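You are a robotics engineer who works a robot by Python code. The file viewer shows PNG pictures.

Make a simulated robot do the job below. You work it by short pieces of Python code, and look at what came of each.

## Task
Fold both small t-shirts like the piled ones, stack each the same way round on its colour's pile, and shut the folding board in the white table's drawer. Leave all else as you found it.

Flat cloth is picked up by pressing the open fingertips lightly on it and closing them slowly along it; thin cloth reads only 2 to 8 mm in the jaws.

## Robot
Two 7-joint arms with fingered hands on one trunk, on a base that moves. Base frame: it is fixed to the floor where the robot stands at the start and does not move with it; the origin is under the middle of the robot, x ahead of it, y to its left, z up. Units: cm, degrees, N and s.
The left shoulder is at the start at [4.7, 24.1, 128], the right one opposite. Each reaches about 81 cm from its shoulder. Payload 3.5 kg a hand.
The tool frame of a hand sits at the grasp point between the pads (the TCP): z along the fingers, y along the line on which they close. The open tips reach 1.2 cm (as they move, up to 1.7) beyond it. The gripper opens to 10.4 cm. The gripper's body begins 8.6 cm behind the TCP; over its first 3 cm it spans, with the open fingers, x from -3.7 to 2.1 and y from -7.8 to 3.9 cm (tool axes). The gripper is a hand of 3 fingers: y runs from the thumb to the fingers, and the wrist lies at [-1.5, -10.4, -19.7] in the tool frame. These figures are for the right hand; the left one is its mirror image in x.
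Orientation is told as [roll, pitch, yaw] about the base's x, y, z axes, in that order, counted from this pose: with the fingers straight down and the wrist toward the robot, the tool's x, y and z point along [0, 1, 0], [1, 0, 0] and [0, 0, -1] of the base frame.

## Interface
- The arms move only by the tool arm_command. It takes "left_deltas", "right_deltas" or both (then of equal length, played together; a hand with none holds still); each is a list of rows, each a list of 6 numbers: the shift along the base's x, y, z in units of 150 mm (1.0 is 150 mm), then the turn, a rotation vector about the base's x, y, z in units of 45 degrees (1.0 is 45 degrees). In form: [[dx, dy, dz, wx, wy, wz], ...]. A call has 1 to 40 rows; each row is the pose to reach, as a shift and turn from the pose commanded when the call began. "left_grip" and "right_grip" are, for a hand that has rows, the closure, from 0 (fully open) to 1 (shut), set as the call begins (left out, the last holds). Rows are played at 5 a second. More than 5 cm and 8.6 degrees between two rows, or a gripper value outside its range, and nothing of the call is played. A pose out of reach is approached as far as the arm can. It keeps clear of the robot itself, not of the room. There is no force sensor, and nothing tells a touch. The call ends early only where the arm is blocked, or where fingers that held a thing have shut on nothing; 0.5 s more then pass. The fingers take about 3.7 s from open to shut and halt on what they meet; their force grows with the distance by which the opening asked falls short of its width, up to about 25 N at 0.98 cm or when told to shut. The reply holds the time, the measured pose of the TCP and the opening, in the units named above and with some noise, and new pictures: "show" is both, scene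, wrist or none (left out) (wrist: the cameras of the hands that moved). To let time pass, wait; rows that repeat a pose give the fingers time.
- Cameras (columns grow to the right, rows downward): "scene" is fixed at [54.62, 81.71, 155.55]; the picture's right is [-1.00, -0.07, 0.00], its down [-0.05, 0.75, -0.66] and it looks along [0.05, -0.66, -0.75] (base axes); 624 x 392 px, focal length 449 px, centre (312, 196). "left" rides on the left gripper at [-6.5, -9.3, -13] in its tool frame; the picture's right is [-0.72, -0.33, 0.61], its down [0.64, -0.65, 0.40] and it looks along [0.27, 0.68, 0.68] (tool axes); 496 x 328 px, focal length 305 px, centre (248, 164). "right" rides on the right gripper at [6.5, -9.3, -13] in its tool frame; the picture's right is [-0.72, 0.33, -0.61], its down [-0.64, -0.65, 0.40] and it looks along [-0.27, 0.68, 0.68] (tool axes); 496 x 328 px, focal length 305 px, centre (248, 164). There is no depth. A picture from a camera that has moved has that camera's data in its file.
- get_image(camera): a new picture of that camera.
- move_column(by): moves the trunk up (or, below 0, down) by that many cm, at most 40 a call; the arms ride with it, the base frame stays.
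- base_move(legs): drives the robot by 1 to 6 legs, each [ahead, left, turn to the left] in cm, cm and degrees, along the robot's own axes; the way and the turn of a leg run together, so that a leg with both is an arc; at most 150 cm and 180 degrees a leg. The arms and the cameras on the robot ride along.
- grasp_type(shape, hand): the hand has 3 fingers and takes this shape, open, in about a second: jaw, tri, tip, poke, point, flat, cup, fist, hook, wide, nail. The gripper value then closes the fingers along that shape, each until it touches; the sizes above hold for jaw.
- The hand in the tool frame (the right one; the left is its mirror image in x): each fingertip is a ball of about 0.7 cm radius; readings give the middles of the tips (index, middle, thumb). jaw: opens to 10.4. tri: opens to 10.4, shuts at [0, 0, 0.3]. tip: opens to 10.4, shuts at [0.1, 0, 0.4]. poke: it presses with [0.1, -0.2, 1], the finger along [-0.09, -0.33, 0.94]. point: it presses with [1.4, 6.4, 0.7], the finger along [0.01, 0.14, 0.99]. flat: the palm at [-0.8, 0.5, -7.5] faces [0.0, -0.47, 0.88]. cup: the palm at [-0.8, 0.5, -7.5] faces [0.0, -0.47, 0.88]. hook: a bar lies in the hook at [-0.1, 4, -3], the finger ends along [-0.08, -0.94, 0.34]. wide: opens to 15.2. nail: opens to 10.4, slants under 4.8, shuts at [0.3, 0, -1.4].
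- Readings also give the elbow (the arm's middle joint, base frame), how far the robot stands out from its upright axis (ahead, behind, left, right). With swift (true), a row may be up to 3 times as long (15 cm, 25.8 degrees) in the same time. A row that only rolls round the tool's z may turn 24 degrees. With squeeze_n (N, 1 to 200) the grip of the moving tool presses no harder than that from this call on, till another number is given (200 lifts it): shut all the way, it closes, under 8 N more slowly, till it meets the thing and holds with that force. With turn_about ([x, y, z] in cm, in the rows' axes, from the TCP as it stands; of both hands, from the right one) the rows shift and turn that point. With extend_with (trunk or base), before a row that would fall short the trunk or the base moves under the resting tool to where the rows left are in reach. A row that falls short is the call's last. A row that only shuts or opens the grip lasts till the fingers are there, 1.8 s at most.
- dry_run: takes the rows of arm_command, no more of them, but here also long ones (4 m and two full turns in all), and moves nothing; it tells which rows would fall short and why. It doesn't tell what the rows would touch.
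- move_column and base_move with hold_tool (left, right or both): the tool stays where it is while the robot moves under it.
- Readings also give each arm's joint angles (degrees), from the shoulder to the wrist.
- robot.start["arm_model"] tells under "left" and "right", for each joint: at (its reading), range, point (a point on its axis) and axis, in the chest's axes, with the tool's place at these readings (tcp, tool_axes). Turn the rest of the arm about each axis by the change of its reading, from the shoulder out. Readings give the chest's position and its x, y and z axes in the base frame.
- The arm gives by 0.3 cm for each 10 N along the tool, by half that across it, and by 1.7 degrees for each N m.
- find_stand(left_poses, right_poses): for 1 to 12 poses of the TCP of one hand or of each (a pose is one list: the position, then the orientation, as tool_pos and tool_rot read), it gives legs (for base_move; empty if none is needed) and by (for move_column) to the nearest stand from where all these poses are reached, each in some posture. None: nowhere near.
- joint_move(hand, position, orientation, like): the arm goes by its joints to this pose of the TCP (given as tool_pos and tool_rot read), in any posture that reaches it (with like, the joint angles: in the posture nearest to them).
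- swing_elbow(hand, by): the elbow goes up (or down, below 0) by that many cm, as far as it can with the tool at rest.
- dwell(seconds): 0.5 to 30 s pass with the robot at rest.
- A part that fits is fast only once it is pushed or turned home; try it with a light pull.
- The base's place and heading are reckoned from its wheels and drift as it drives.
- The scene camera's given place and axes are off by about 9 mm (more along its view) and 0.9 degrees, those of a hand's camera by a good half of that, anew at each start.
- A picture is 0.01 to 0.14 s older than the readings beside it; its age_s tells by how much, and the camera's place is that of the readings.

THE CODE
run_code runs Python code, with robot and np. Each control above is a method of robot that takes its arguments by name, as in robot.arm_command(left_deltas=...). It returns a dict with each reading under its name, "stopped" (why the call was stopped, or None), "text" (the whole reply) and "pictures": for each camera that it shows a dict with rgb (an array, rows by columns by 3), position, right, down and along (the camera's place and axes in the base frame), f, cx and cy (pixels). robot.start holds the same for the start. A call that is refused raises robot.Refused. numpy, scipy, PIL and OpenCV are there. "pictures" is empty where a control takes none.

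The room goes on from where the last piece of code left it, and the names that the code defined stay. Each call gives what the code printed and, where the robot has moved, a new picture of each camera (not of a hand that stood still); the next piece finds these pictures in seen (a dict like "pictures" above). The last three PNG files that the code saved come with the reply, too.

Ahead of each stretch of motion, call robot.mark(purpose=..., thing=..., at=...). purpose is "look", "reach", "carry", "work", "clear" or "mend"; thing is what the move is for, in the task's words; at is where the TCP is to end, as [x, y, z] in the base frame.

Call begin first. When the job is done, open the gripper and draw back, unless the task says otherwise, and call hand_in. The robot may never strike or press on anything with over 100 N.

Request:
begin()

```text
The code runs in /workdir/runs/start0.
clock: 0.0
left_tool_pos: [30.11, 32.91, 92.9]
left_tool_rot: [0.0, 0.0, 0.0]
left_finger_gap: 10.36
left_shape: jaw
left_fingertips: [[-0.62, 5.81, 0.35], [1.21, 5.88, 0.45], [0.05, -5.91, 0.2]]
left_joint angles: [-31.3, 40.1, 14.6, 143.2, 27.0, -70.1, 25.3]
left_elbow: [-6.2, 44.0, 108.0]
right_tool_pos: [49.44, 6.35, 111.75]
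right_tool_rot: [0.0, 0.0, 0.0]
right_finger_gap: 10.36
right_shape: jaw
right_fingertips: [[0.65, 5.81, 0.27], [-1.05, 5.88, 0.41], [0.03, -5.9, 0.17]]
right_joint angles: [90.5, 2.2, -79.3, 90.4, 48.9, -96.9, 81.5]
right_elbow: [34.9, -22.4, 126.5]
trunk travel left (down, up): [-37.6, 37.8]
robot x, y, heading: [-0.2, 0.45, 0.0]
stands out: [57.0, 24.0, 52.0, 30.0]
chest position: [2.7, 0.0, 128.16]
chest axes: [[0.9972, 0.0, -0.0749], [0.0, 1.0, 0.0], [0.0749, 0.0, 0.9972]]
at 0 s; pictures: scene, right, left
```

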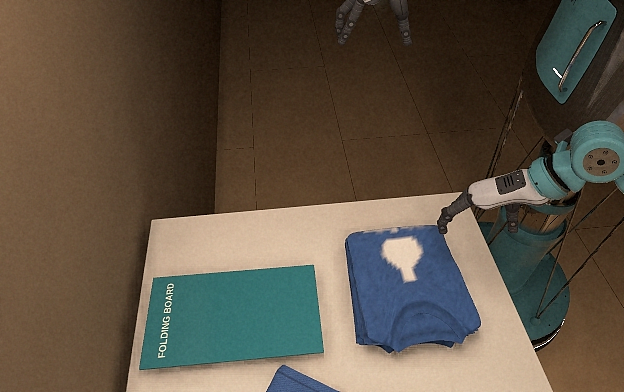

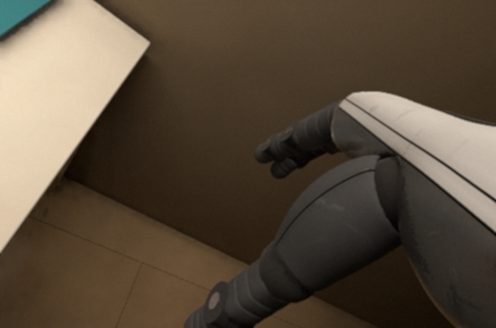

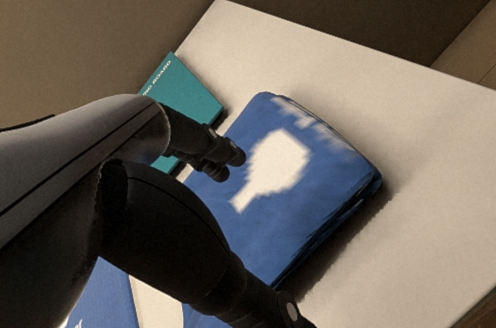

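```python
import numpy as np, cv2
from PIL import Image
print(robot.start.keys())
print(robot.start['text'])
print(robot.start['arm_model'])
for k,p in robot.start['pictures'].items():
    print(k,{a:b for a,b in p.items() if a!='rgb'})
    im=Image.fromarray(p['rgb']); im=im.resize((im.width*2,im.height*2),Image.LANCZOS); im.save(f'{k}0.png')
```

```text
dict_keys(['stopped', 'text', 'clock', 'left_tool_pos', 'left_tool_rot', 'left_finger_gap', 'left_shape', 'left_fingertips', 'left_joint angles', 'left_elbow', 'right_tool_pos', 'right_tool_rot', 'right_finger_gap', 'right_shape', 'right_fingertips', 'right_joint angles', 'right_elbow', 'trunk travel left (down, up)', 'robot x, y, heading', 'stands out', 'chest position', 'chest axes', 'pictures', 'arm_model'])
clock: 0.0
left_tool_pos: [30.11, 32.91, 92.9]
left_tool_rot: [0.0, 0.0, 0.0]
left_finger_gap: 10.36
left_shape: jaw
left_fingertips: [[-0.62, 5.81, 0.35], [1.21, 5.88, 0.45], [0.05, -5.91, 0.2]]
left_joint angles: [-31.3, 40.1, 14.6, 143.2, 27.0, -70.1, 25.3]
left_elbow: [-6.2, 44.0, 108.0]
right_tool_pos: [49.44, 6.35, 111.75]
right_tool_rot: [0.0, 0.0, 0.0]
right_finger_gap: 10.36
right_shape: jaw
right_fingertips: [[0.65, 5.81, 0.27], [-1.05, 5.88, 0.41], [0.03, -5.9, 0.17]]
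right_joint angles: [90.5, 2.2, -79.3, 90.4, 48.9, -96.9, 81.5]
right_elbow: [34.9, -22.4, 126.5]
trunk travel left (down, up): [-37.6, 37.8]
robot x, y, heading: [-0.2, 0.45, 0.0]
stands out: [57.0, 24.0, 52.0, 30.0]
chest position: [2.7, 0.0, 128.16]
chest axes: [[0.9972, 0.0, -0.0749], [0.0, 1.0, 0.0], [0.0749, 0.0, 0.9972]]
{'left': {'at': [-31.3, 40.13, 14.56, 143.22, 27.0, -70.1, 25.25], 'range': [[-66.0, 170.0], [-23.0, 147.0], [-147.0, 147.0], [2.0, 144.0], [-164.0, 164.0], [-115.0, 115.0], [-172.0, 172.0]], 'point': [[2.0, 17.35, 0.0], [2.0, 24.05, 0.0], [-1.59, 29.88, -5.91], [-7.36, 44.04, -20.75], [1.75, 42.02, -19.99], [18.1, 34.43, -14.22], [21.72, 34.43, -18.35]], 'axis': [[0.0, -1.0, 0.0], [0.8545, 0.0, -0.5195], [0.3972, -0.6446, 0.6533], [-0.1093, -0.74, -0.6637], [-0.8637, 0.4012, -0.3051], [-0.3208, -0.9044, -0.2813], [-0.6595, 0.0001, 0.7517]], 'slides': [False, False, False, False, False, False, False], 'tcp': [29.98, 32.91, -33.11], 'tool_axes': [[0.0001, 1.0, 0.0], [0.9972, -0.0001, 0.0744], [0.0744, -0.0001, -0.9972]]}, 'right': {'at': [90.5, 2.23, -79.26, 90.38, 48.94, -96.92, 81.53], 'range': [[-66.0, 170.0], [-23.0, 147.0], [-147.0, 147.0], [2.0, 144.0], [-164.0, 164.0], [-115.0, 115.0], [-172.0, 172.0]], 'point': [[2.0, -17.35, 0.0], [2.0, -24.05, 0.0], [11.04, -24.4, 0.08], [32.24, -22.4, 0.8], [35.38, -13.75, 2.49], [35.95, 4.84, 6.02], [39.58, 4.84, 1.89]], 'axis': [[0.0, -1.0, 0.0], [0.0087, 0.0, -1.0], [0.9992, -0.0389, 0.0087], [-0.0158, -0.1863, 0.9824], [0.03, 0.982, 0.1867], [0.7432, -0.1468, 0.6527], [0.6599, -0.0001, -0.7514]], 'slides': [False, False, False, False, False, False, False], 'tcp': [47.84, 6.35, -12.87], 'tool_axes': [[-0.0003, 1.0, -0.0004], [0.9972, 0.0004, 0.0748], [0.0748, -0.0003, -0.9972]]}}
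scene {'position': array([ 54.62,  81.71, 155.55]), 'right': array([-0.9975, -0.0707,  0.    ]), 'down': array([-0.0532,  0.7506, -0.6586]), 'along': array([ 0.0466, -0.657 , -0.7525]), 'f': 448.6, 'cx': 312.0, 'cy': 196.0, 'age_s': 0.108}
right {'position': array([ 40.16,  12.89, 124.74]), 'right': array([ 0.3261, -0.7198,  0.6129]), 'down': array([-0.6529, -0.6403, -0.4046]), 'along': array([ 0.6836, -0.2683, -0.6787]), 'f': 304.9, 'cx': 248.0, 'cy': 164.0, 'age_s': 0.119}
left {'position': array([ 20.7 ,  26.32, 105.81]), 'right': array([-0.3268, -0.7184, -0.6141]), 'down': array([-0.6525,  0.6415, -0.4032]), 'along': array([ 0.6837,  0.2689, -0.6784]), 'f': 304.9, 'cx': 248.0, 'cy': 164.0, 'age_s': 0.113}
at 0 s; pictures: scene0.png, right0.png, left0.png
```

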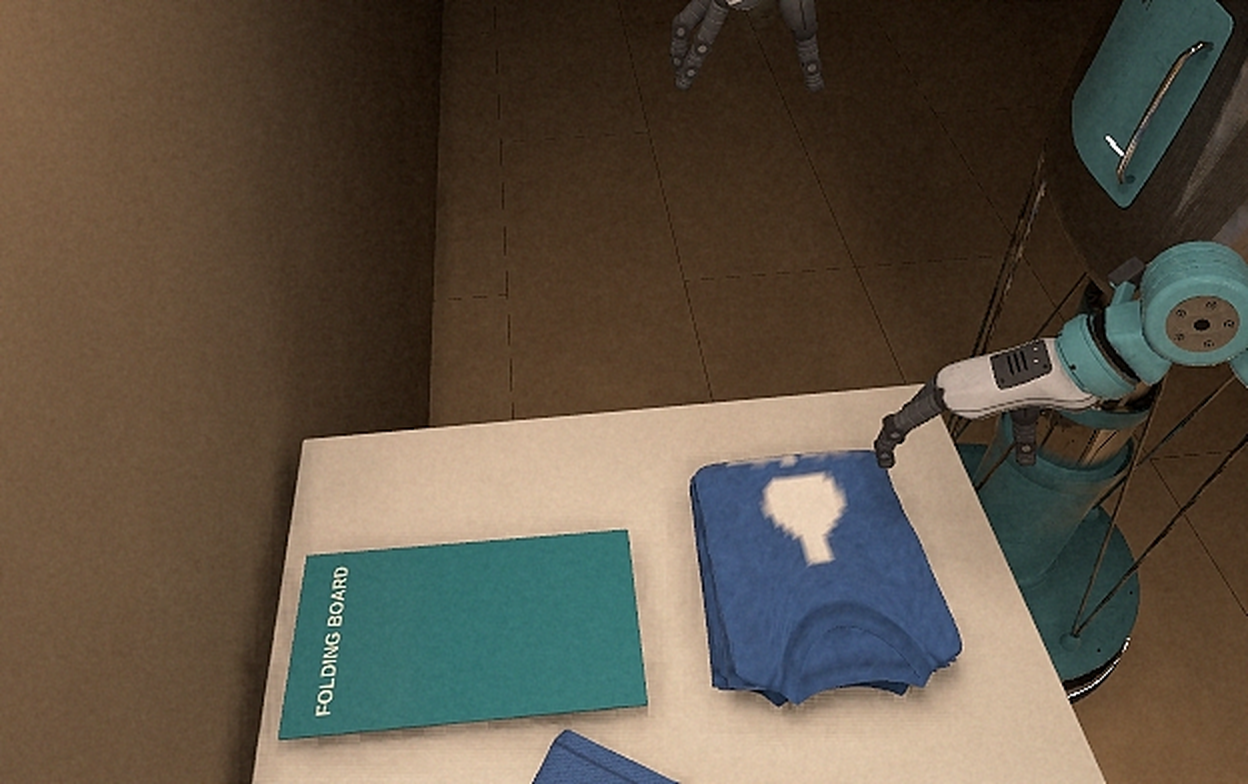

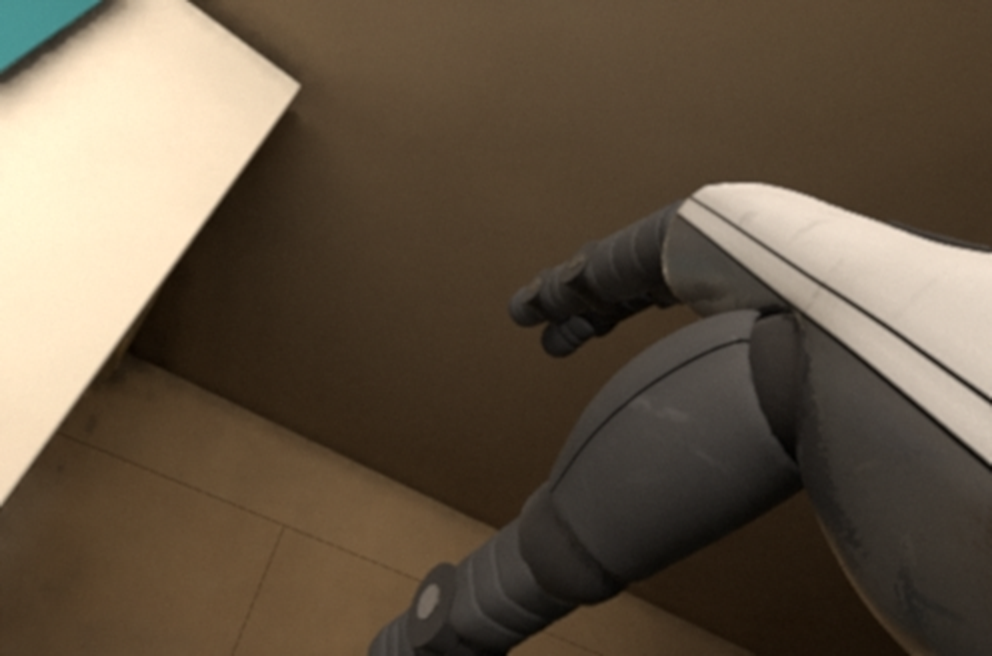

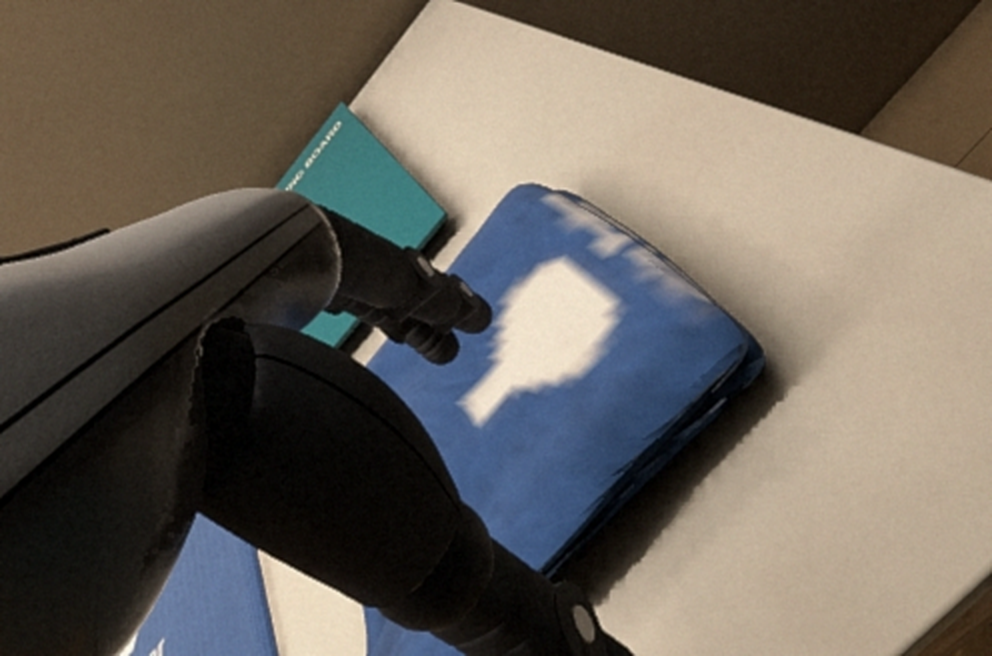

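```python
from scipy.spatial.transform import Rotation as Rot
def ray(p,u,v):
    d=p['along']+p['right']*(u-p['cx'])/p['f']+p['down']*(v-p['cy'])/p['f']
    return np.array(p['position'],float), d/np.linalg.norm(d)
def onz(p,u,v,z):
    o,d=ray(p,u,v); return o+d*(z-o[2])/d[2]
def tri(*obs):
    A=np.zeros((3,3));b=np.zeros(3);rs=[]
    for p,u,v in obs:
        o,d=ray(p,u,v);M=np.eye(3)-np.outer(d,d);A+=M;b+=M@o;rs.append((o,M))
    x=np.linalg.solve(A,b)
    return x.round(2),[round(float(np.linalg.norm(M@(x-o))),2) for o,M in rs]
def proj(p,X):
    d=np.array(X,float)-p['position'];z=d@p['along']
    return np.array([p['cx']+p['f']*(d@p['right'])/z,p['cy']+p['f']*(d@p['down'])/z])
def save(p,name,s=2,box=None,gain=1.0):
    a=p['rgb'] if isinstance(p,dict) else p
    if gain!=1.0: a=(255*(a/255.)**(1/gain)).astype(np.uint8)
    im=Image.fromarray(a)
    if box: im=im.crop(box)
    im.resize((int(im.width*s),int(im.height*s)),Image.LANCZOS).save(name)
P0=robot.start['pictures']
S,L,R=P0['scene'],P0['left'],P0['right']
print('table corner',tri((S,151.5,219.5),(R,150,42.5),(L,219,-2)))
print('board far right',tri((S,153.5,278),(L,171,51)))
print('board near right',tri((S,313.5,265),(L,223,107)))
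print('logo tip',tri((S,403,282),(L,239,213)))
for z in (72,75,78):
    print(z,[onz(S,u,v,z).round(1) for u,v in [(151.5,219.5),(463,192),(550,391),(127,391)]])
```

```text
table corner (array([92.56, 25.74, 79.86]), [0.86, 0.82, 0.91])
board far right (array([87.46, 40.07, 81.34]), [0.41, 0.41])
board near right (array([57.47, 35.2 , 81.68]), [0.35, 0.35])
logo tip (array([40.3 , 38.53, 82.57]), [0.79, 0.79])
72 [array([97.2, 18.8, 72. ]), array([22.3,  4.8, 72. ]), array([13.9, 52.1, 72. ]), array([89.6, 57.5, 72. ])]
75 [array([95.6, 21.1, 75. ]), array([23.5,  7.5, 75. ]), array([15.4, 53.2, 75. ]), array([88.3, 58.3, 75. ])]
78 [array([94.1, 23.3, 78. ]), array([24.6, 10.3, 78. ]), array([16.9, 54.2, 78. ]), array([87.1, 59.2, 78. ])]
at 0 s; pictures: none, as the robot has not moved
```

```python
from scipy.spatial.transform import Slerp
R0=Rot.from_matrix(np.array([[0,1,0],[1,0,0],[0,0,-1]]).T)
def E(r,p,y): return Rot.from_euler('xyz',[r,p,y],degrees=True)
last=dict(robot.start)
cmd={}
def sync(h=None):
    for k in ([h] if h else ['left','right']):
        cmd[k]=(np.array(last[k+'_tool_pos'],float),E(*last[k+'_tool_rot']))
sync()
def upd(r):
    for k,v in r.items(): last[k]=v
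    return r
def st(r=None):
    r=r or last
    print('t',r.get('clock'),'stopped:',r.get('stopped'),'base',r.get('robot x, y, heading'),'chest',r.get('chest position'))
    for h in ('left','right'):
        if h+'_tool_pos' in r: print(' ',h,r[h+'_tool_pos'],r[h+'_tool_rot'],'gap',r[h+'_finger_gap'],'q',r[h+'_joint angles'],'el',r[h+'_elbow'])
def asrot(r): return r if isinstance(r,Rot) else E(*r)
def dense(h,wps,blend=0.0,start=None):
    """waypoints [(pos,rot)] -> dense samples, with a cost s (1 = one full row)"""
    p0,r0=start or cmd[h]
    P=[p0];Q=[r0]
    for p,r in wps:
        P.append(np.array(p,float));Q.append(Q[-1] if r is None else asrot(r))
    P=np.array(P);n=len(P)-1
    t=np.linspace(0,n,n*100+1)
    X=np.stack([np.interp(t,np.arange(n+1),P[:,i]) for i in range(3)],1)
    if blend>0:
        for i in range(1,n):
            a=np.linalg.norm(P[i]-P[i-1]);b=np.linalg.norm(P[i+1]-P[i])
            if a<1e-6 or b<1e-6: continue
            fa=min(blend/a,0.5);fb=min(blend/b,0.5)
            A=P[i]+(P[i-1]-P[i])*fa;B=P[i]+(P[i+1]-P[i])*fb
            m=(t>=i-fa)&(t<=i+fb);u=((t[m]-(i-fa))/(fa+fb))[:,None]
            X[m]=(1-u)**2*A+2*u*(1-u)*P[i]+u**2*B
    RR=Slerp(np.arange(n+1),Rot.concatenate(Q))(t)
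    return t,X,RR
def plan(left=None,right=None,v=4.0,w=7.5,blend=4.0,ease=True,nmin=1):
    D={h:dense(h,wp,blend) for h,wp in (('left',left),('right',right)) if wp}
    m=max(len(d[0]) for d in D.values())
    ds=np.zeros(m-1);idx={}
    for h,(t,X,RR) in D.items():
        if len(t)!=m:
            tt=np.linspace(0,t[-1],m);X=np.stack([np.interp(tt,t,X[:,i]) for i in range(3)],1);RR=Slerp(t,RR)(tt);D[h]=(tt,X,RR)
        vv=np.interp(np.linspace(0,1,m-1),np.linspace(0,1,len(v)),v) if np.ndim(v) else v
        c=np.maximum(np.linalg.norm(np.diff(X,axis=0),axis=1)/vv,np.degrees((RR[1:]*RR[:-1].inv()).magnitude())/w)
        ds=np.maximum(ds,c)
    s=np.r_[0,np.cumsum(ds+1e-9)];T=s[-1]
    N=max(nmin,int(np.ceil(T))+(2 if ease and T>1.5 else 0))
    wgt=np.ones(N)
    if ease and N>=4: wgt[[0,-1]]=0.35;wgt[[1,-2]]=0.7
    if wgt.sum()<T: wgt=np.insert(wgt,N//2,1.0)
    sk=np.cumsum(wgt)/wgt.sum()*T
    f=np.interp(sk,s,np.arange(m))
    out={}
    for h,(t,X,RR) in D.items():
        XX=np.stack([np.interp(f,np.arange(m),X[:,i]) for i in range(3)],1)
        out[h]=(XX,Slerp(np.arange(m),RR)(f))
    return out
def torows(h,XX,RR):
    p0,r0=cmd[h]
    return np.hstack([(XX-p0)/15.0,(RR*r0.inv()).as_rotvec(degrees=True).reshape(-1,3)/45.0]).tolist()
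def dry(left=None,right=None,**k):
    pl=plan(left,right,**k);kw={}
    for h,(XX,RR) in pl.items():
        ii=np.unique(np.linspace(0,len(XX)-1,min(len(XX),40)).round().astype(int))
        kw[h+'_deltas']=torows(h,XX[ii],RR[ii])
    r=robot.dry_run(**kw);print(r['text']);return r
def play(pl,lg=None,rg=None,show=None,hold=0,**kw):
    pl={h:(np.vstack([X]+[X[-1:]]*hold),Rot.concatenate([RR]+[RR[-1:]]*hold)) for h,(X,RR) in pl.items()}
    n=len(next(iter(pl.values()))[0]);i=0
    while i<n:
        j=min(n,i+40);a=dict(kw)
        for h,(XX,RR) in pl.items(): a[h+'_deltas']=torows(h,XX[i:j],RR[i:j])
        if i==0:
            if lg is not None:a['left_grip']=lg
            if rg is not None:a['right_grip']=rg
        if show and j==n:a['show']=show
        r=upd(robot.arm_command(**a))
        bad=bool(r['stopped'])
        for h,(XX,RR) in pl.items():
            cmd[h]=(XX[j-1].copy(),RR[j-1])
            e=np.linalg.norm(np.array(r[h+'_tool_pos'])-cmd[h][0]);ea=np.degrees((E(*r[h+'_tool_rot'])*cmd[h][1].inv()).magnitude())
            if e>1.2 or ea>4: print('!! off',h,round(e,2),round(ea,1));bad=True
        if bad:
            print(r['text'])
            for h in pl: sync(h)
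            raise RuntimeError('move fell short')
        i=j
    return r
def go(left=None,right=None,lg=None,rg=None,show=None,hold=0,v=4.0,w=7.5,blend=4.0,ease=True,nmin=1,**kw):
    return play(plan(left,right,v,w,blend,ease,nmin),lg,rg,show,hold,**kw)
dry(left=[([30,48,122],[0,-25,65])])
```

```text
left hand would fall short: row 1, 2, 3, 4, 5, 6, 7, 8, 9, 10, 11, 12 (row 1: joint 4 at its end (1 is at the shoulder); short by 0.6 cm and 1.0 degrees; the last pose is in reach with the trunk moved by -10.0 cm; with extend_with the robot looks for a place from which the rows are in reach)
left fingertips at the last pose, as now bent (base frame): [[32.8, 52.6, 124.2], [31.3, 53.5, 124.1], [27.8, 43.2, 119.3]]
at 0 s; pictures: scene
```

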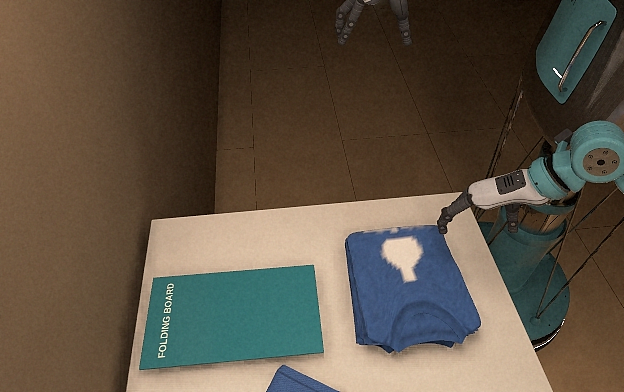

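```python
AM=robot.start['arm_model']
def fk(h,q,full=False):
    m=AM[h];T=np.eye(4);pts=[]
    for i in range(7):
        a=np.array(m['axis'][i]);a=a/np.linalg.norm(a);p=np.array(m['point'][i])
        pts.append(T[:3,:3]@p+T[:3,3])
        Rm=Rot.from_rotvec(a*np.radians(q[i]-m['at'][i])).as_matrix()
        A=np.eye(4);A[:3,:3]=Rm;A[:3,3]=p-Rm@p;T=T@A
    pos=T[:3,:3]@np.array(m['tcp'])+T[:3,3];M=T[:3,:3]@np.array(m['tool_axes']).T
    return (pos,M,np.array(pts)) if full else (pos,M)
for wp in [([42,60,118],[0,-25,65]),([40,65,115],[0,-20,60])]:
    dry(left=[wp])
```

```text
left hand would fall short: row 2, 3, 4 (row 2: joint 4 at its end (1 is at the shoulder); short by 0.9 cm and 2.0 degrees; another posture of the arm reaches the last pose; with extend_with the robot looks for a place from which the rows are in reach)
left fingertips at the last pose, as now bent (base frame): [[44.8, 64.6, 120.2], [43.3, 65.5, 120.1], [39.8, 55.2, 115.3]]
every row is in reach
left fingertips at the last pose, as now bent (base frame): [[43.3, 69.5, 116.7], [41.9, 70.5, 116.6], [37.3, 60.3, 112.8]]
at 0 s; pictures: scene
```

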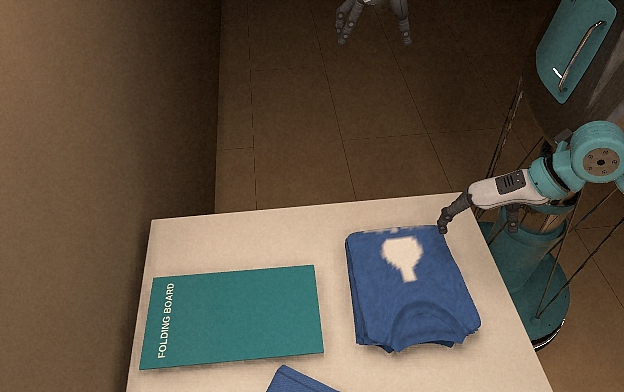

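```python
robot.mark(purpose='look',thing='t-shirts, piles and the white table',at=[40,65,115])
r=go(left=[([40,65,115],[0,-20,60])],show='both');st()
P1=r['pictures'];save(P1['left'],'a.png',2)
```

```text
t 3.2 stopped: None base [-0.2, 0.45, 0.0] chest [2.69, 0.0, 128.14]
  left [39.97, 65.05, 115.01] [0.2, -20.0, 59.8] gap 10.36 q [-1.8, 65.0, 32.0, 111.0, 21.9, -90.3, 52.4] el [5.9, 52.0, 116.4]
  right [49.42, 6.35, 111.76] [0.0, 0.0, 0.0] gap 10.36 q [90.5, 2.2, -79.2, 90.4, 49.0, -97.0, 81.5] el [34.9, -22.4, 126.5]
at 3 s; pictures: scene, left, a.png
```

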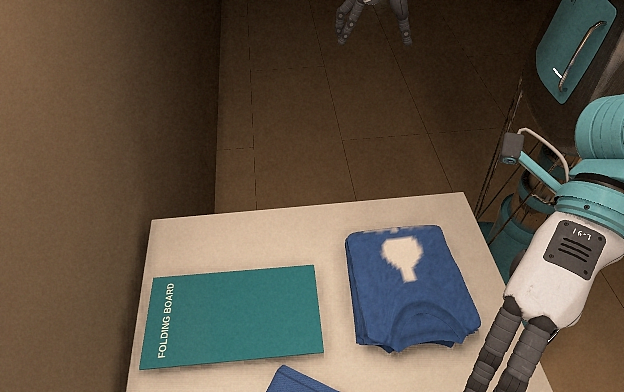

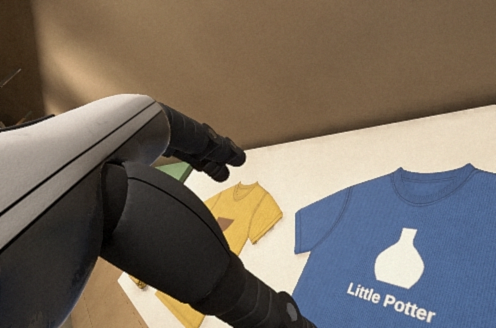

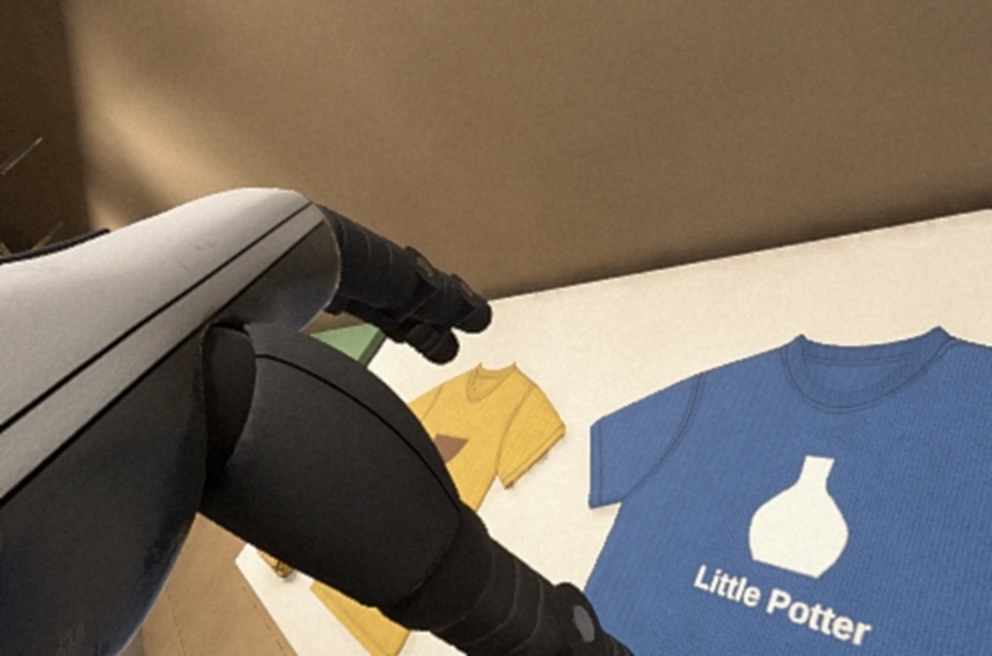

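```python
def ortho(p,z,x0,x1,y0,y1,s=8,ang=0.0,org=(0,0),grid=10,name=None,gain=1.0):
    # picture: up = +x', left = +y' ; frame turned by ang about org
    H=int((x1-x0)*s);W=int((y1-y0)*s)
    xs=x1-(np.arange(H)+.5)/s;ys=y1-(np.arange(W)+.5)/s
    X,Y=np.meshgrid(xs,ys,indexing='ij');c,sn=np.cos(np.radians(ang)),np.sin(np.radians(ang))
    Pw=np.stack([org[0]+c*X-sn*Y,org[1]+sn*X+c*Y,np.full_like(X,z)],-1)-p['position']
    d=Pw@p['along'];d[d<1]=np.nan
    u=p['cx']+p['f']*(Pw@p['right'])/d-.5;v=p['cy']+p['f']*(Pw@p['down'])/d-.5
    a=p['rgb']
    if gain!=1.0: a=(255*(a/255.)**(1/gain)).astype(np.uint8)
    im=cv2.remap(a,np.nan_to_num(u,nan=-9).astype(np.float32),np.nan_to_num(v,nan=-9).astype(np.float32),cv2.INTER_CUBIC)
    if grid:
        ov=im.copy()
        for x in np.arange(np.ceil(x0/grid)*grid,x1,grid):
            r=int((x1-x)*s);cv2.line(ov,(0,r),(W,r),(255,0,0),1)
        for y in np.arange(np.ceil(y0/grid)*grid,y1,grid):
            q=int((y1-y)*s);cv2.line(ov,(q,0),(q,H),(255,0,0),1)
        im=cv2.addWeighted(ov,.35,im,.65,0)
        for x in np.arange(np.ceil(x0/grid)*grid,x1,grid): cv2.putText(im,f'{x:g}',(2,int((x1-x)*s)-2),0,.42,(255,60,60),1)
        for y in np.arange(np.ceil(y0/grid)*grid,y1,grid): cv2.putText(im,f'{y:g}',(int((y1-y)*s)+2,12),0,.42,(255,60,60),1)
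    if name: Image.fromarray(im).save(name)
    return im
ortho(P1['left'],80,-10,110,40,220,6,ang=11,name='a.png')
ortho(S,80,10,110,-10,70,9,ang=11,name='b.png')
```

```text
at 3 s; pictures: a.png, b.png
```

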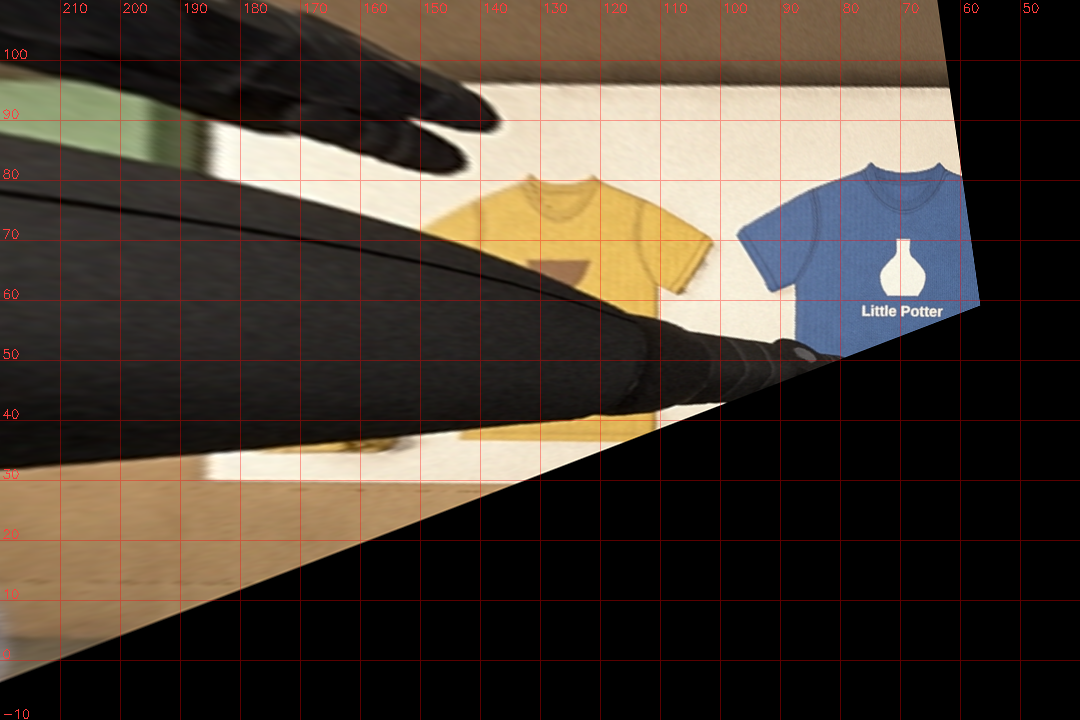

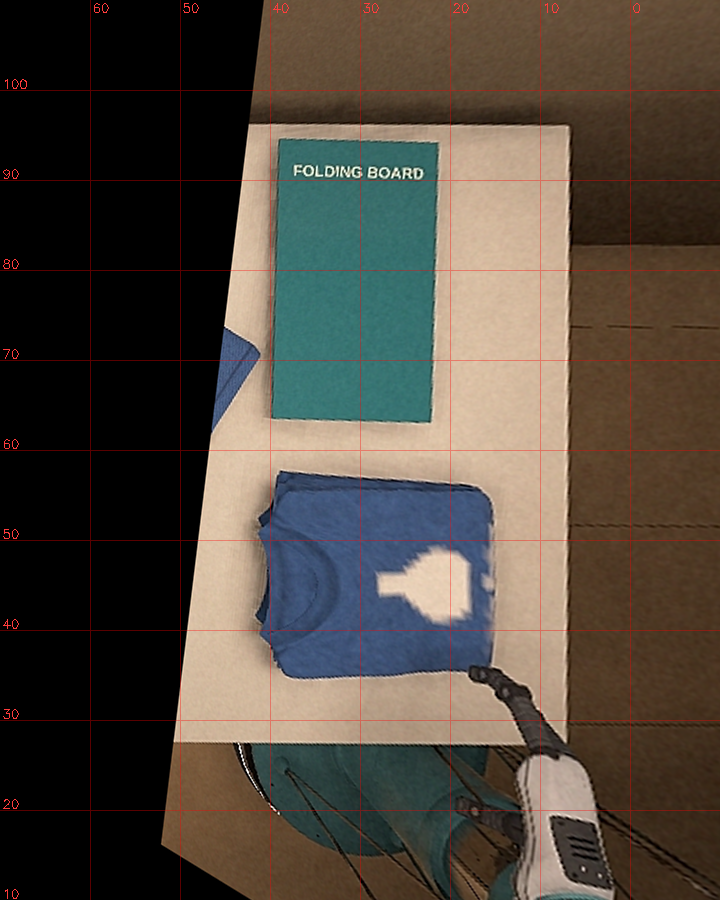

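```python
TA=11.0
def T(x,y,z=None):
    c,s=np.cos(np.radians(TA)),np.sin(np.radians(TA))
    return np.array([c*x-s*y,s*x+c*y]+([] if z is None else [z]))
def Ti(p):
    c,s=np.cos(np.radians(TA)),np.sin(np.radians(TA))
    return np.array([c*p[0]+s*p[1],-s*p[0]+c*p[1]]+list(p[2:]))
for pitch in (0,-15,-30):
    r=robot.find_stand(left_poses=[list(T(78,85,81))+[0,pitch,11]],right_poses=[list(T(78,54,81))+[0,pitch,11]])
    print(pitch,r['text'])
for z in (10,20,30): print(z,onz(S,571,290,z).round(1),onz(S,540,348,z).round(1),onz(S,480,222,z).round(1))
save(S,'a.png',3,(420,0,624,392),gain=1.6)
```

```text
0 legs: [[0.0, 82.5, 0.0]]
by: -10.0
-15 legs: [[0.0, 52.5, 0.0], [0.0, 0.0, 15.0]]
by: -20.0
-30 legs: [[0.0, 52.5, 0.0], [0.0, 0.0, 15.0]]
by: -20.0
10 [-33.7  -6.6  10. ] [-16.7  16.3  10. ] [ -6.1 -36.1  10. ]
20 [-27.6  -0.6  20. ] [-11.8  20.8  20. ] [ -2. -28.  20.]
30 [-21.6   5.5  30. ] [-6.9 25.3 30. ] [  2.2 -19.9  30. ]
at 3 s; pictures: scene, a.png
```

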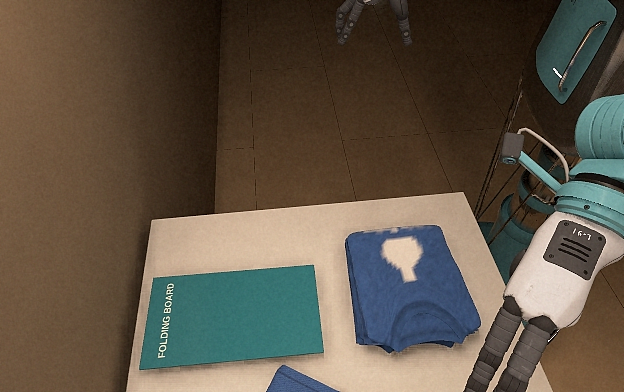

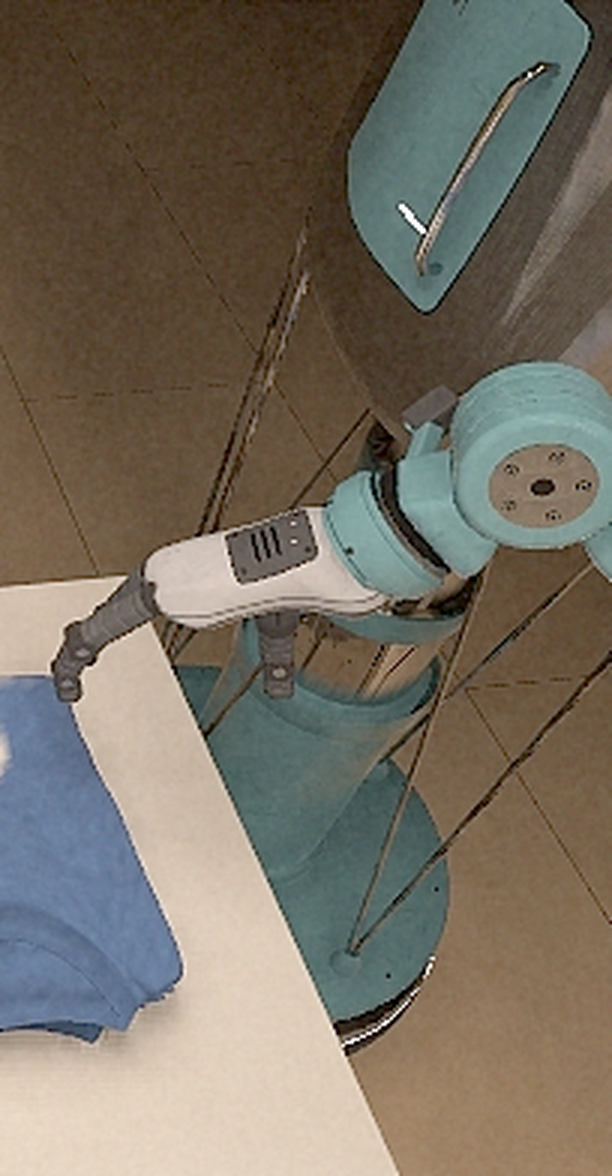

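```python
def axisdist(p,u,v,c=(-0.2,0.45)):
    o,d=ray(p,u,v);t=-((o[:2]-c)@d[:2])/(d[:2]@d[:2]);X=o+t*d
    return X.round(1),round(float(np.linalg.norm(X[:2]-c)),1)
for u,v in [(550,0),(535,45),(522,85),(530,115),(545,135),(487,180),(500,215),(497,235),(568,200)]:
    print((u,v),axisdist(S,u,v))
def ony(p,u,v,y):
    o,d=ray(p,u,v); return o+d*(y-o[1])/d[1]
for u,v in [(602,22),(560,88),(562,103),(537,60)]: print((u,v),[ony(S,u,v,y).round(1) for y in (0,6,12)])
```

```text
(550, 0) (array([ 15. ,  -6.4, 115.5]), 16.7)
(535, 45) (array([ 14.5,  -6.2, 106.1]), 16.1)
(522, 85) (array([13.8, -6.1, 96.5]), 15.5)
(530, 115) (array([ 9.8, -4.7, 89.3]), 11.3)
(545, 135) (array([ 5.3, -2.8, 85.2]), 6.4)
(487, 180) (array([12.7, -5.7, 65.9]), 14.3)
(500, 215) (array([ 6.2, -3.2, 54.4]), 7.3)
(497, 235) (array([ 4.6, -2.4, 45.9]), 5.6)
(568, 200) (array([-4.5,  3.7, 69.9]), 5.4)
(602, 22) [array([  7.1,   0. , 114.7]), array([ 10.6,   6. , 117.7]), array([ 14.1,  12. , 120.7])]
(560, 88) [array([  8.8,   0. , 100.2]), array([ 12.1,   6. , 104.3]), array([ 15.5,  12. , 108.3])]
(562, 103) [array([ 6.8,  0. , 96.5]), array([ 10.3,   6. , 100.8]), array([ 13.9,  12. , 105.2])]
(537, 60) [array([ 15.8,   0. , 106.5]), array([ 18.6,   6. , 110.1]), array([ 21.5,  12. , 113.7])]
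at 3 s; pictures: none, as the robot has not moved
```

```python
def leg_to(xt,yt,hd):
    """one arc to the table-frame place (xt,yt), heading hd against the table"""
    x,y,h=last['robot x, y, heading'];D=T(xt,yt)-[x,y];th=TA+hd-h
    a=np.radians(h+th/2);k=np.sinc(np.radians(th/2)/np.pi)
    return [float((np.cos(a)*D[0]+np.sin(a)*D[1])/k),float((-np.sin(a)*D[0]+np.cos(a)*D[1])/k),float(th)]
lg_=leg_to(6,69.5,0);print(lg_)
robot.mark(purpose='reach',thing='blue t-shirt',at=list(T(55,75,112)))
r=upd(robot.base_move(legs=[lg_]));sync();st();print(r['text'])
for k,p in r['pictures'].items(): print(k,{a:b for a,b in p.items() if a!='rgb'})
```

```text
[-0.5337733394534905, 69.39453847907988, 11.0]
t 7.3 stopped: None base [-7.0, 68.21, 11.0] chest [-4.51, 68.93, 128.14]
  left [19.76, 139.84, 114.95] [0.2, -20.0, 70.6] gap 10.36 q [-1.8, 64.9, 32.0, 111.1, 21.9, -90.3, 52.4] el [-11.2, 120.6, 116.4]
  right [40.17, 84.03, 111.75] [0.0, 0.0, 11.0] gap 10.36 q [90.5, 2.2, -79.2, 90.4, 49.0, -96.9, 81.5] el [31.4, 53.0, 126.5]
clock: 7.3
left_tool_pos: [19.76, 139.84, 114.95]
left_tool_rot: [0.2, -20.0, 70.6]
left_finger_gap: 10.36
left_shape: jaw
left_fingertips: [[-0.62, 5.81, 0.35], [1.21, 5.88, 0.45], [0.05, -5.91, 0.2]]
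left_joint angles: [-1.8, 64.9, 32.0, 111.1, 21.9, -90.3, 52.4]
left_elbow: [-11.2, 120.6, 116.4]
right_tool_pos: [40.17, 84.03, 111.75]
right_tool_rot: [0.0, 0.0, 11.0]
right_finger_gap: 10.36
right_shape: jaw
right_fingertips: [[0.65, 5.81, 0.27], [-1.05, 5.88, 0.41], [0.03, -5.9, 0.17]]
right_joint angles: [90.5, 2.2, -79.2, 90.4, 49.0, -96.9, 81.5]
right_elbow: [31.4, 53.0, 126.5]
trunk travel left (down, up): [-37.5, 37.9]
robot x, y, heading: [-7.0, 68.21, 11.0]
stands out: [57.0, 24.0, 72.0, 30.0]
chest position: [-4.51, 68.93, 128.14]
chest axes: [[0.9791, 0.1891, -0.075], [-0.1897, 0.9818, -0.0004], [0.0736, 0.0146, 0.9972]]
scene {'position': array([ 54.62,  81.71, 155.55]), 'right': array([-0.9975, -0.0707,  0.    ]), 'down': array([-0.0532,  0.7506, -0.6586]), 'along': array([ 0.0466, -0.657 , -0.7525]), 'f': 448.6, 'cx': 312.0, 'cy': 196.0, 'age_s': 0.105}
at 7 s; pictures: scene, right, left
```

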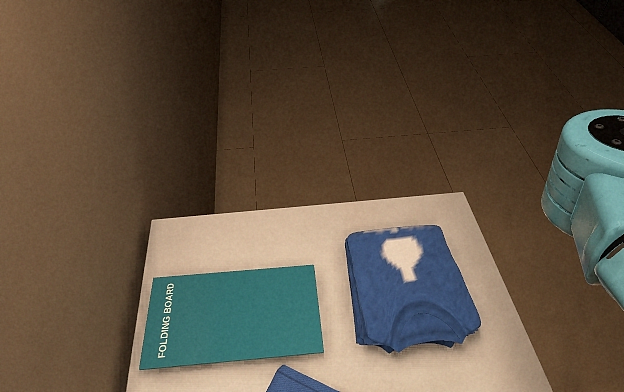

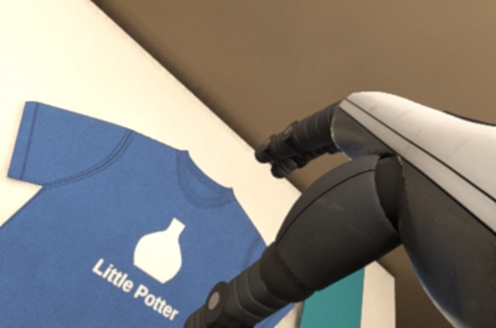

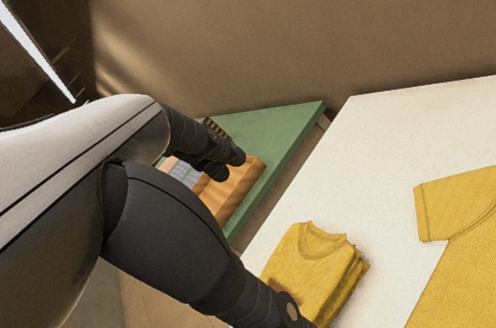

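```python
P2=dict(seen)
ortho(P2['right'],80,25,105,25,115,11,ang=11,name='a.png',grid=5)
ortho(P2['left'],80,25,105,120,220,10,ang=11,name='b.png',grid=5)
save(P2['left'],'c.png',4,(240,160,496,328))
```

```text
at 7 s; pictures: a.png, b.png, c.png
```

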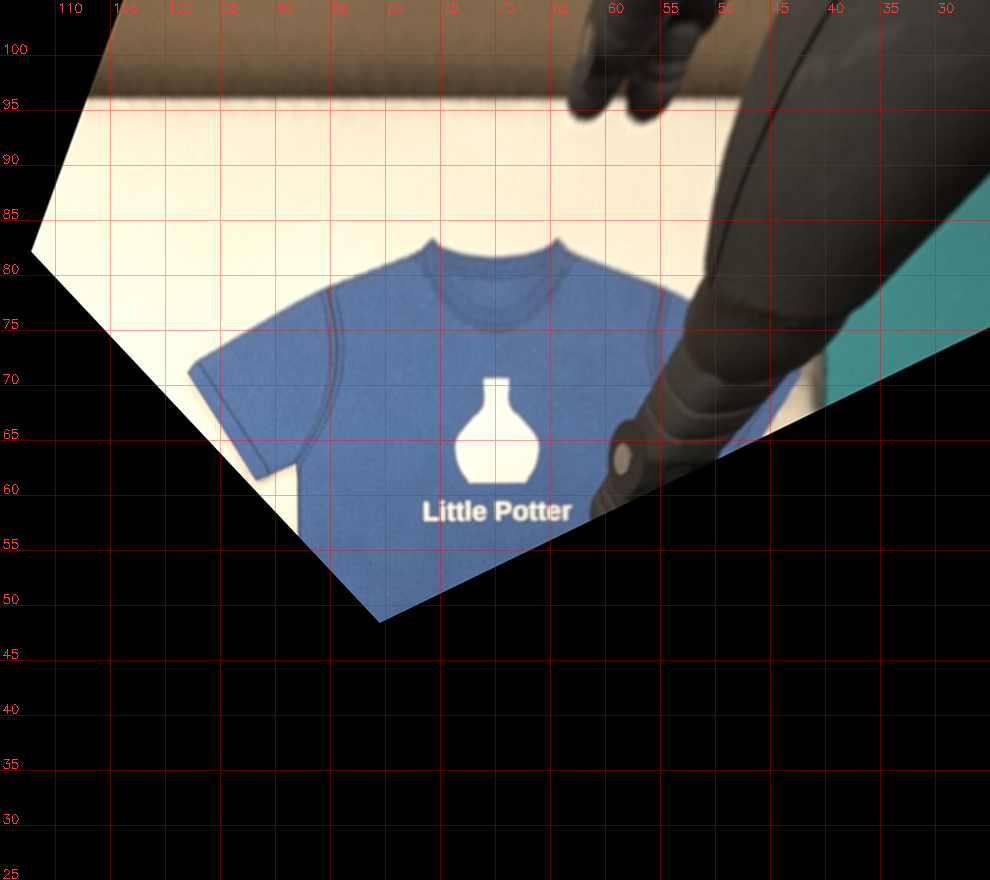

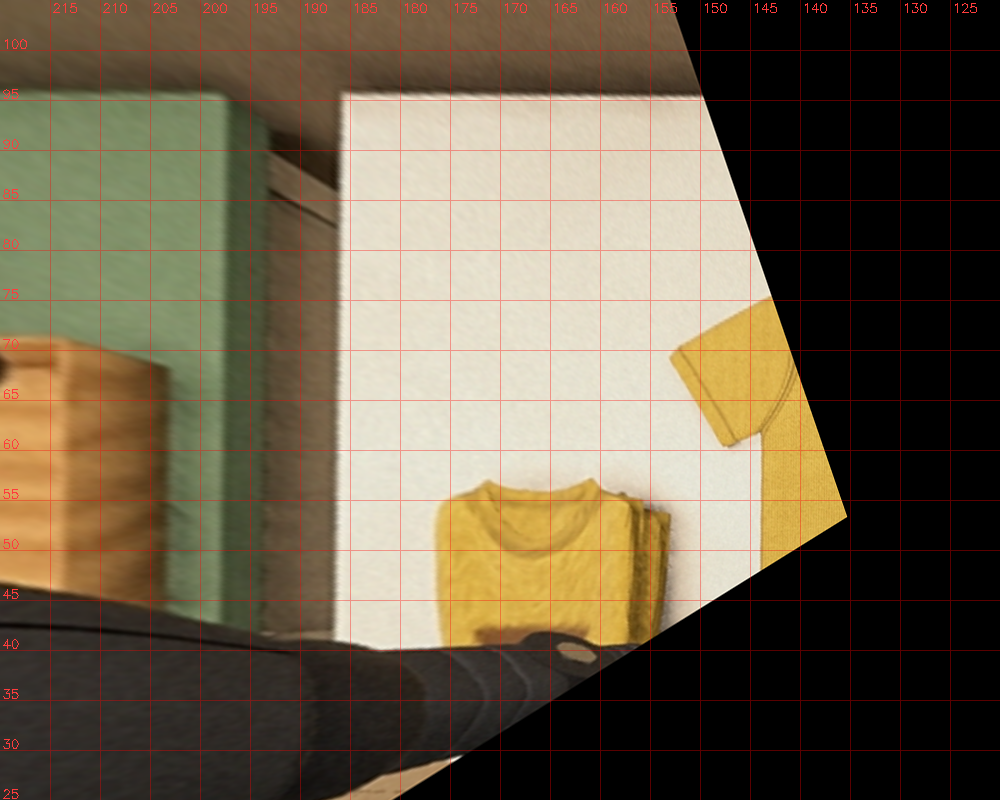

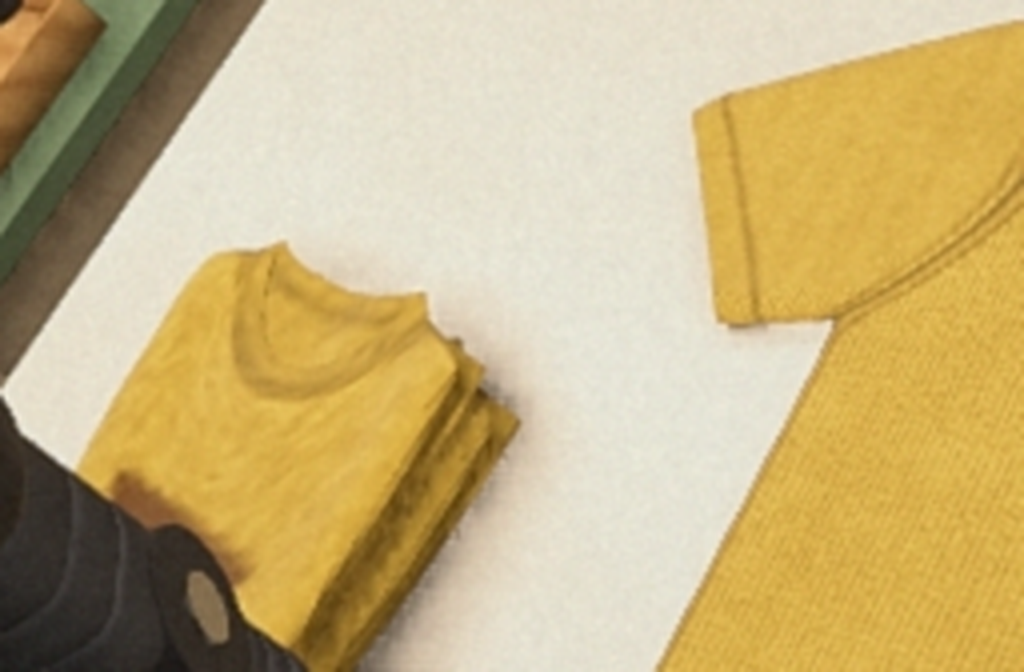

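```python
print([Ti(onz(L,u,v,80)).round(1) for u,v in [(459,327),(495,295),(495,90),(226,0)]])
print([Ti(onz(S,u,v,80)).round(1) for u,v in [(463,192),(550,391)]])
print([Ti(onz(R,u,v,80)).round(1) for u,v in [(150,42.5),(0,252),(93,0)]])
# arm length
for q4 in (2,10,20,30,45,144):
    q=np.array(AM['left']['at']);q[3]=q4
    p,M,pts=fk('left',q,True);print(q4,np.linalg.norm(pts[5]-pts[1]).round(2))
print('base',Ti(last['robot x, y, heading'][:2]),'chest',Ti(last['chest position']))
# shirt height from two views
save(P1['left'],'a.png',4,(280,150,496,328));save(P2['right'],'b.png',4,(0,90,270,328))
```

```text
[array([27.9, 23.7, 80. ]), array([27.8, 20.7, 80. ]), array([36.8,  8.2, 80. ]), array([89.3,  7.9, 80. ])]
[array([27.3,  7.1, 80. ]), array([28. , 50.5, 80. ])]
[array([96.1,  8.4, 80. ]), array([50.6,  8. , 80. ]), array([96.2, 20.5, 80. ])]
2 58.09
10 58.28
20 58.11
30 57.51
45 55.79
144 23.5
base [ 6.14369129 68.29245315] chest [  8.72532545  68.52411032 128.14      ]
at 7 s; pictures: a.png, b.png
```

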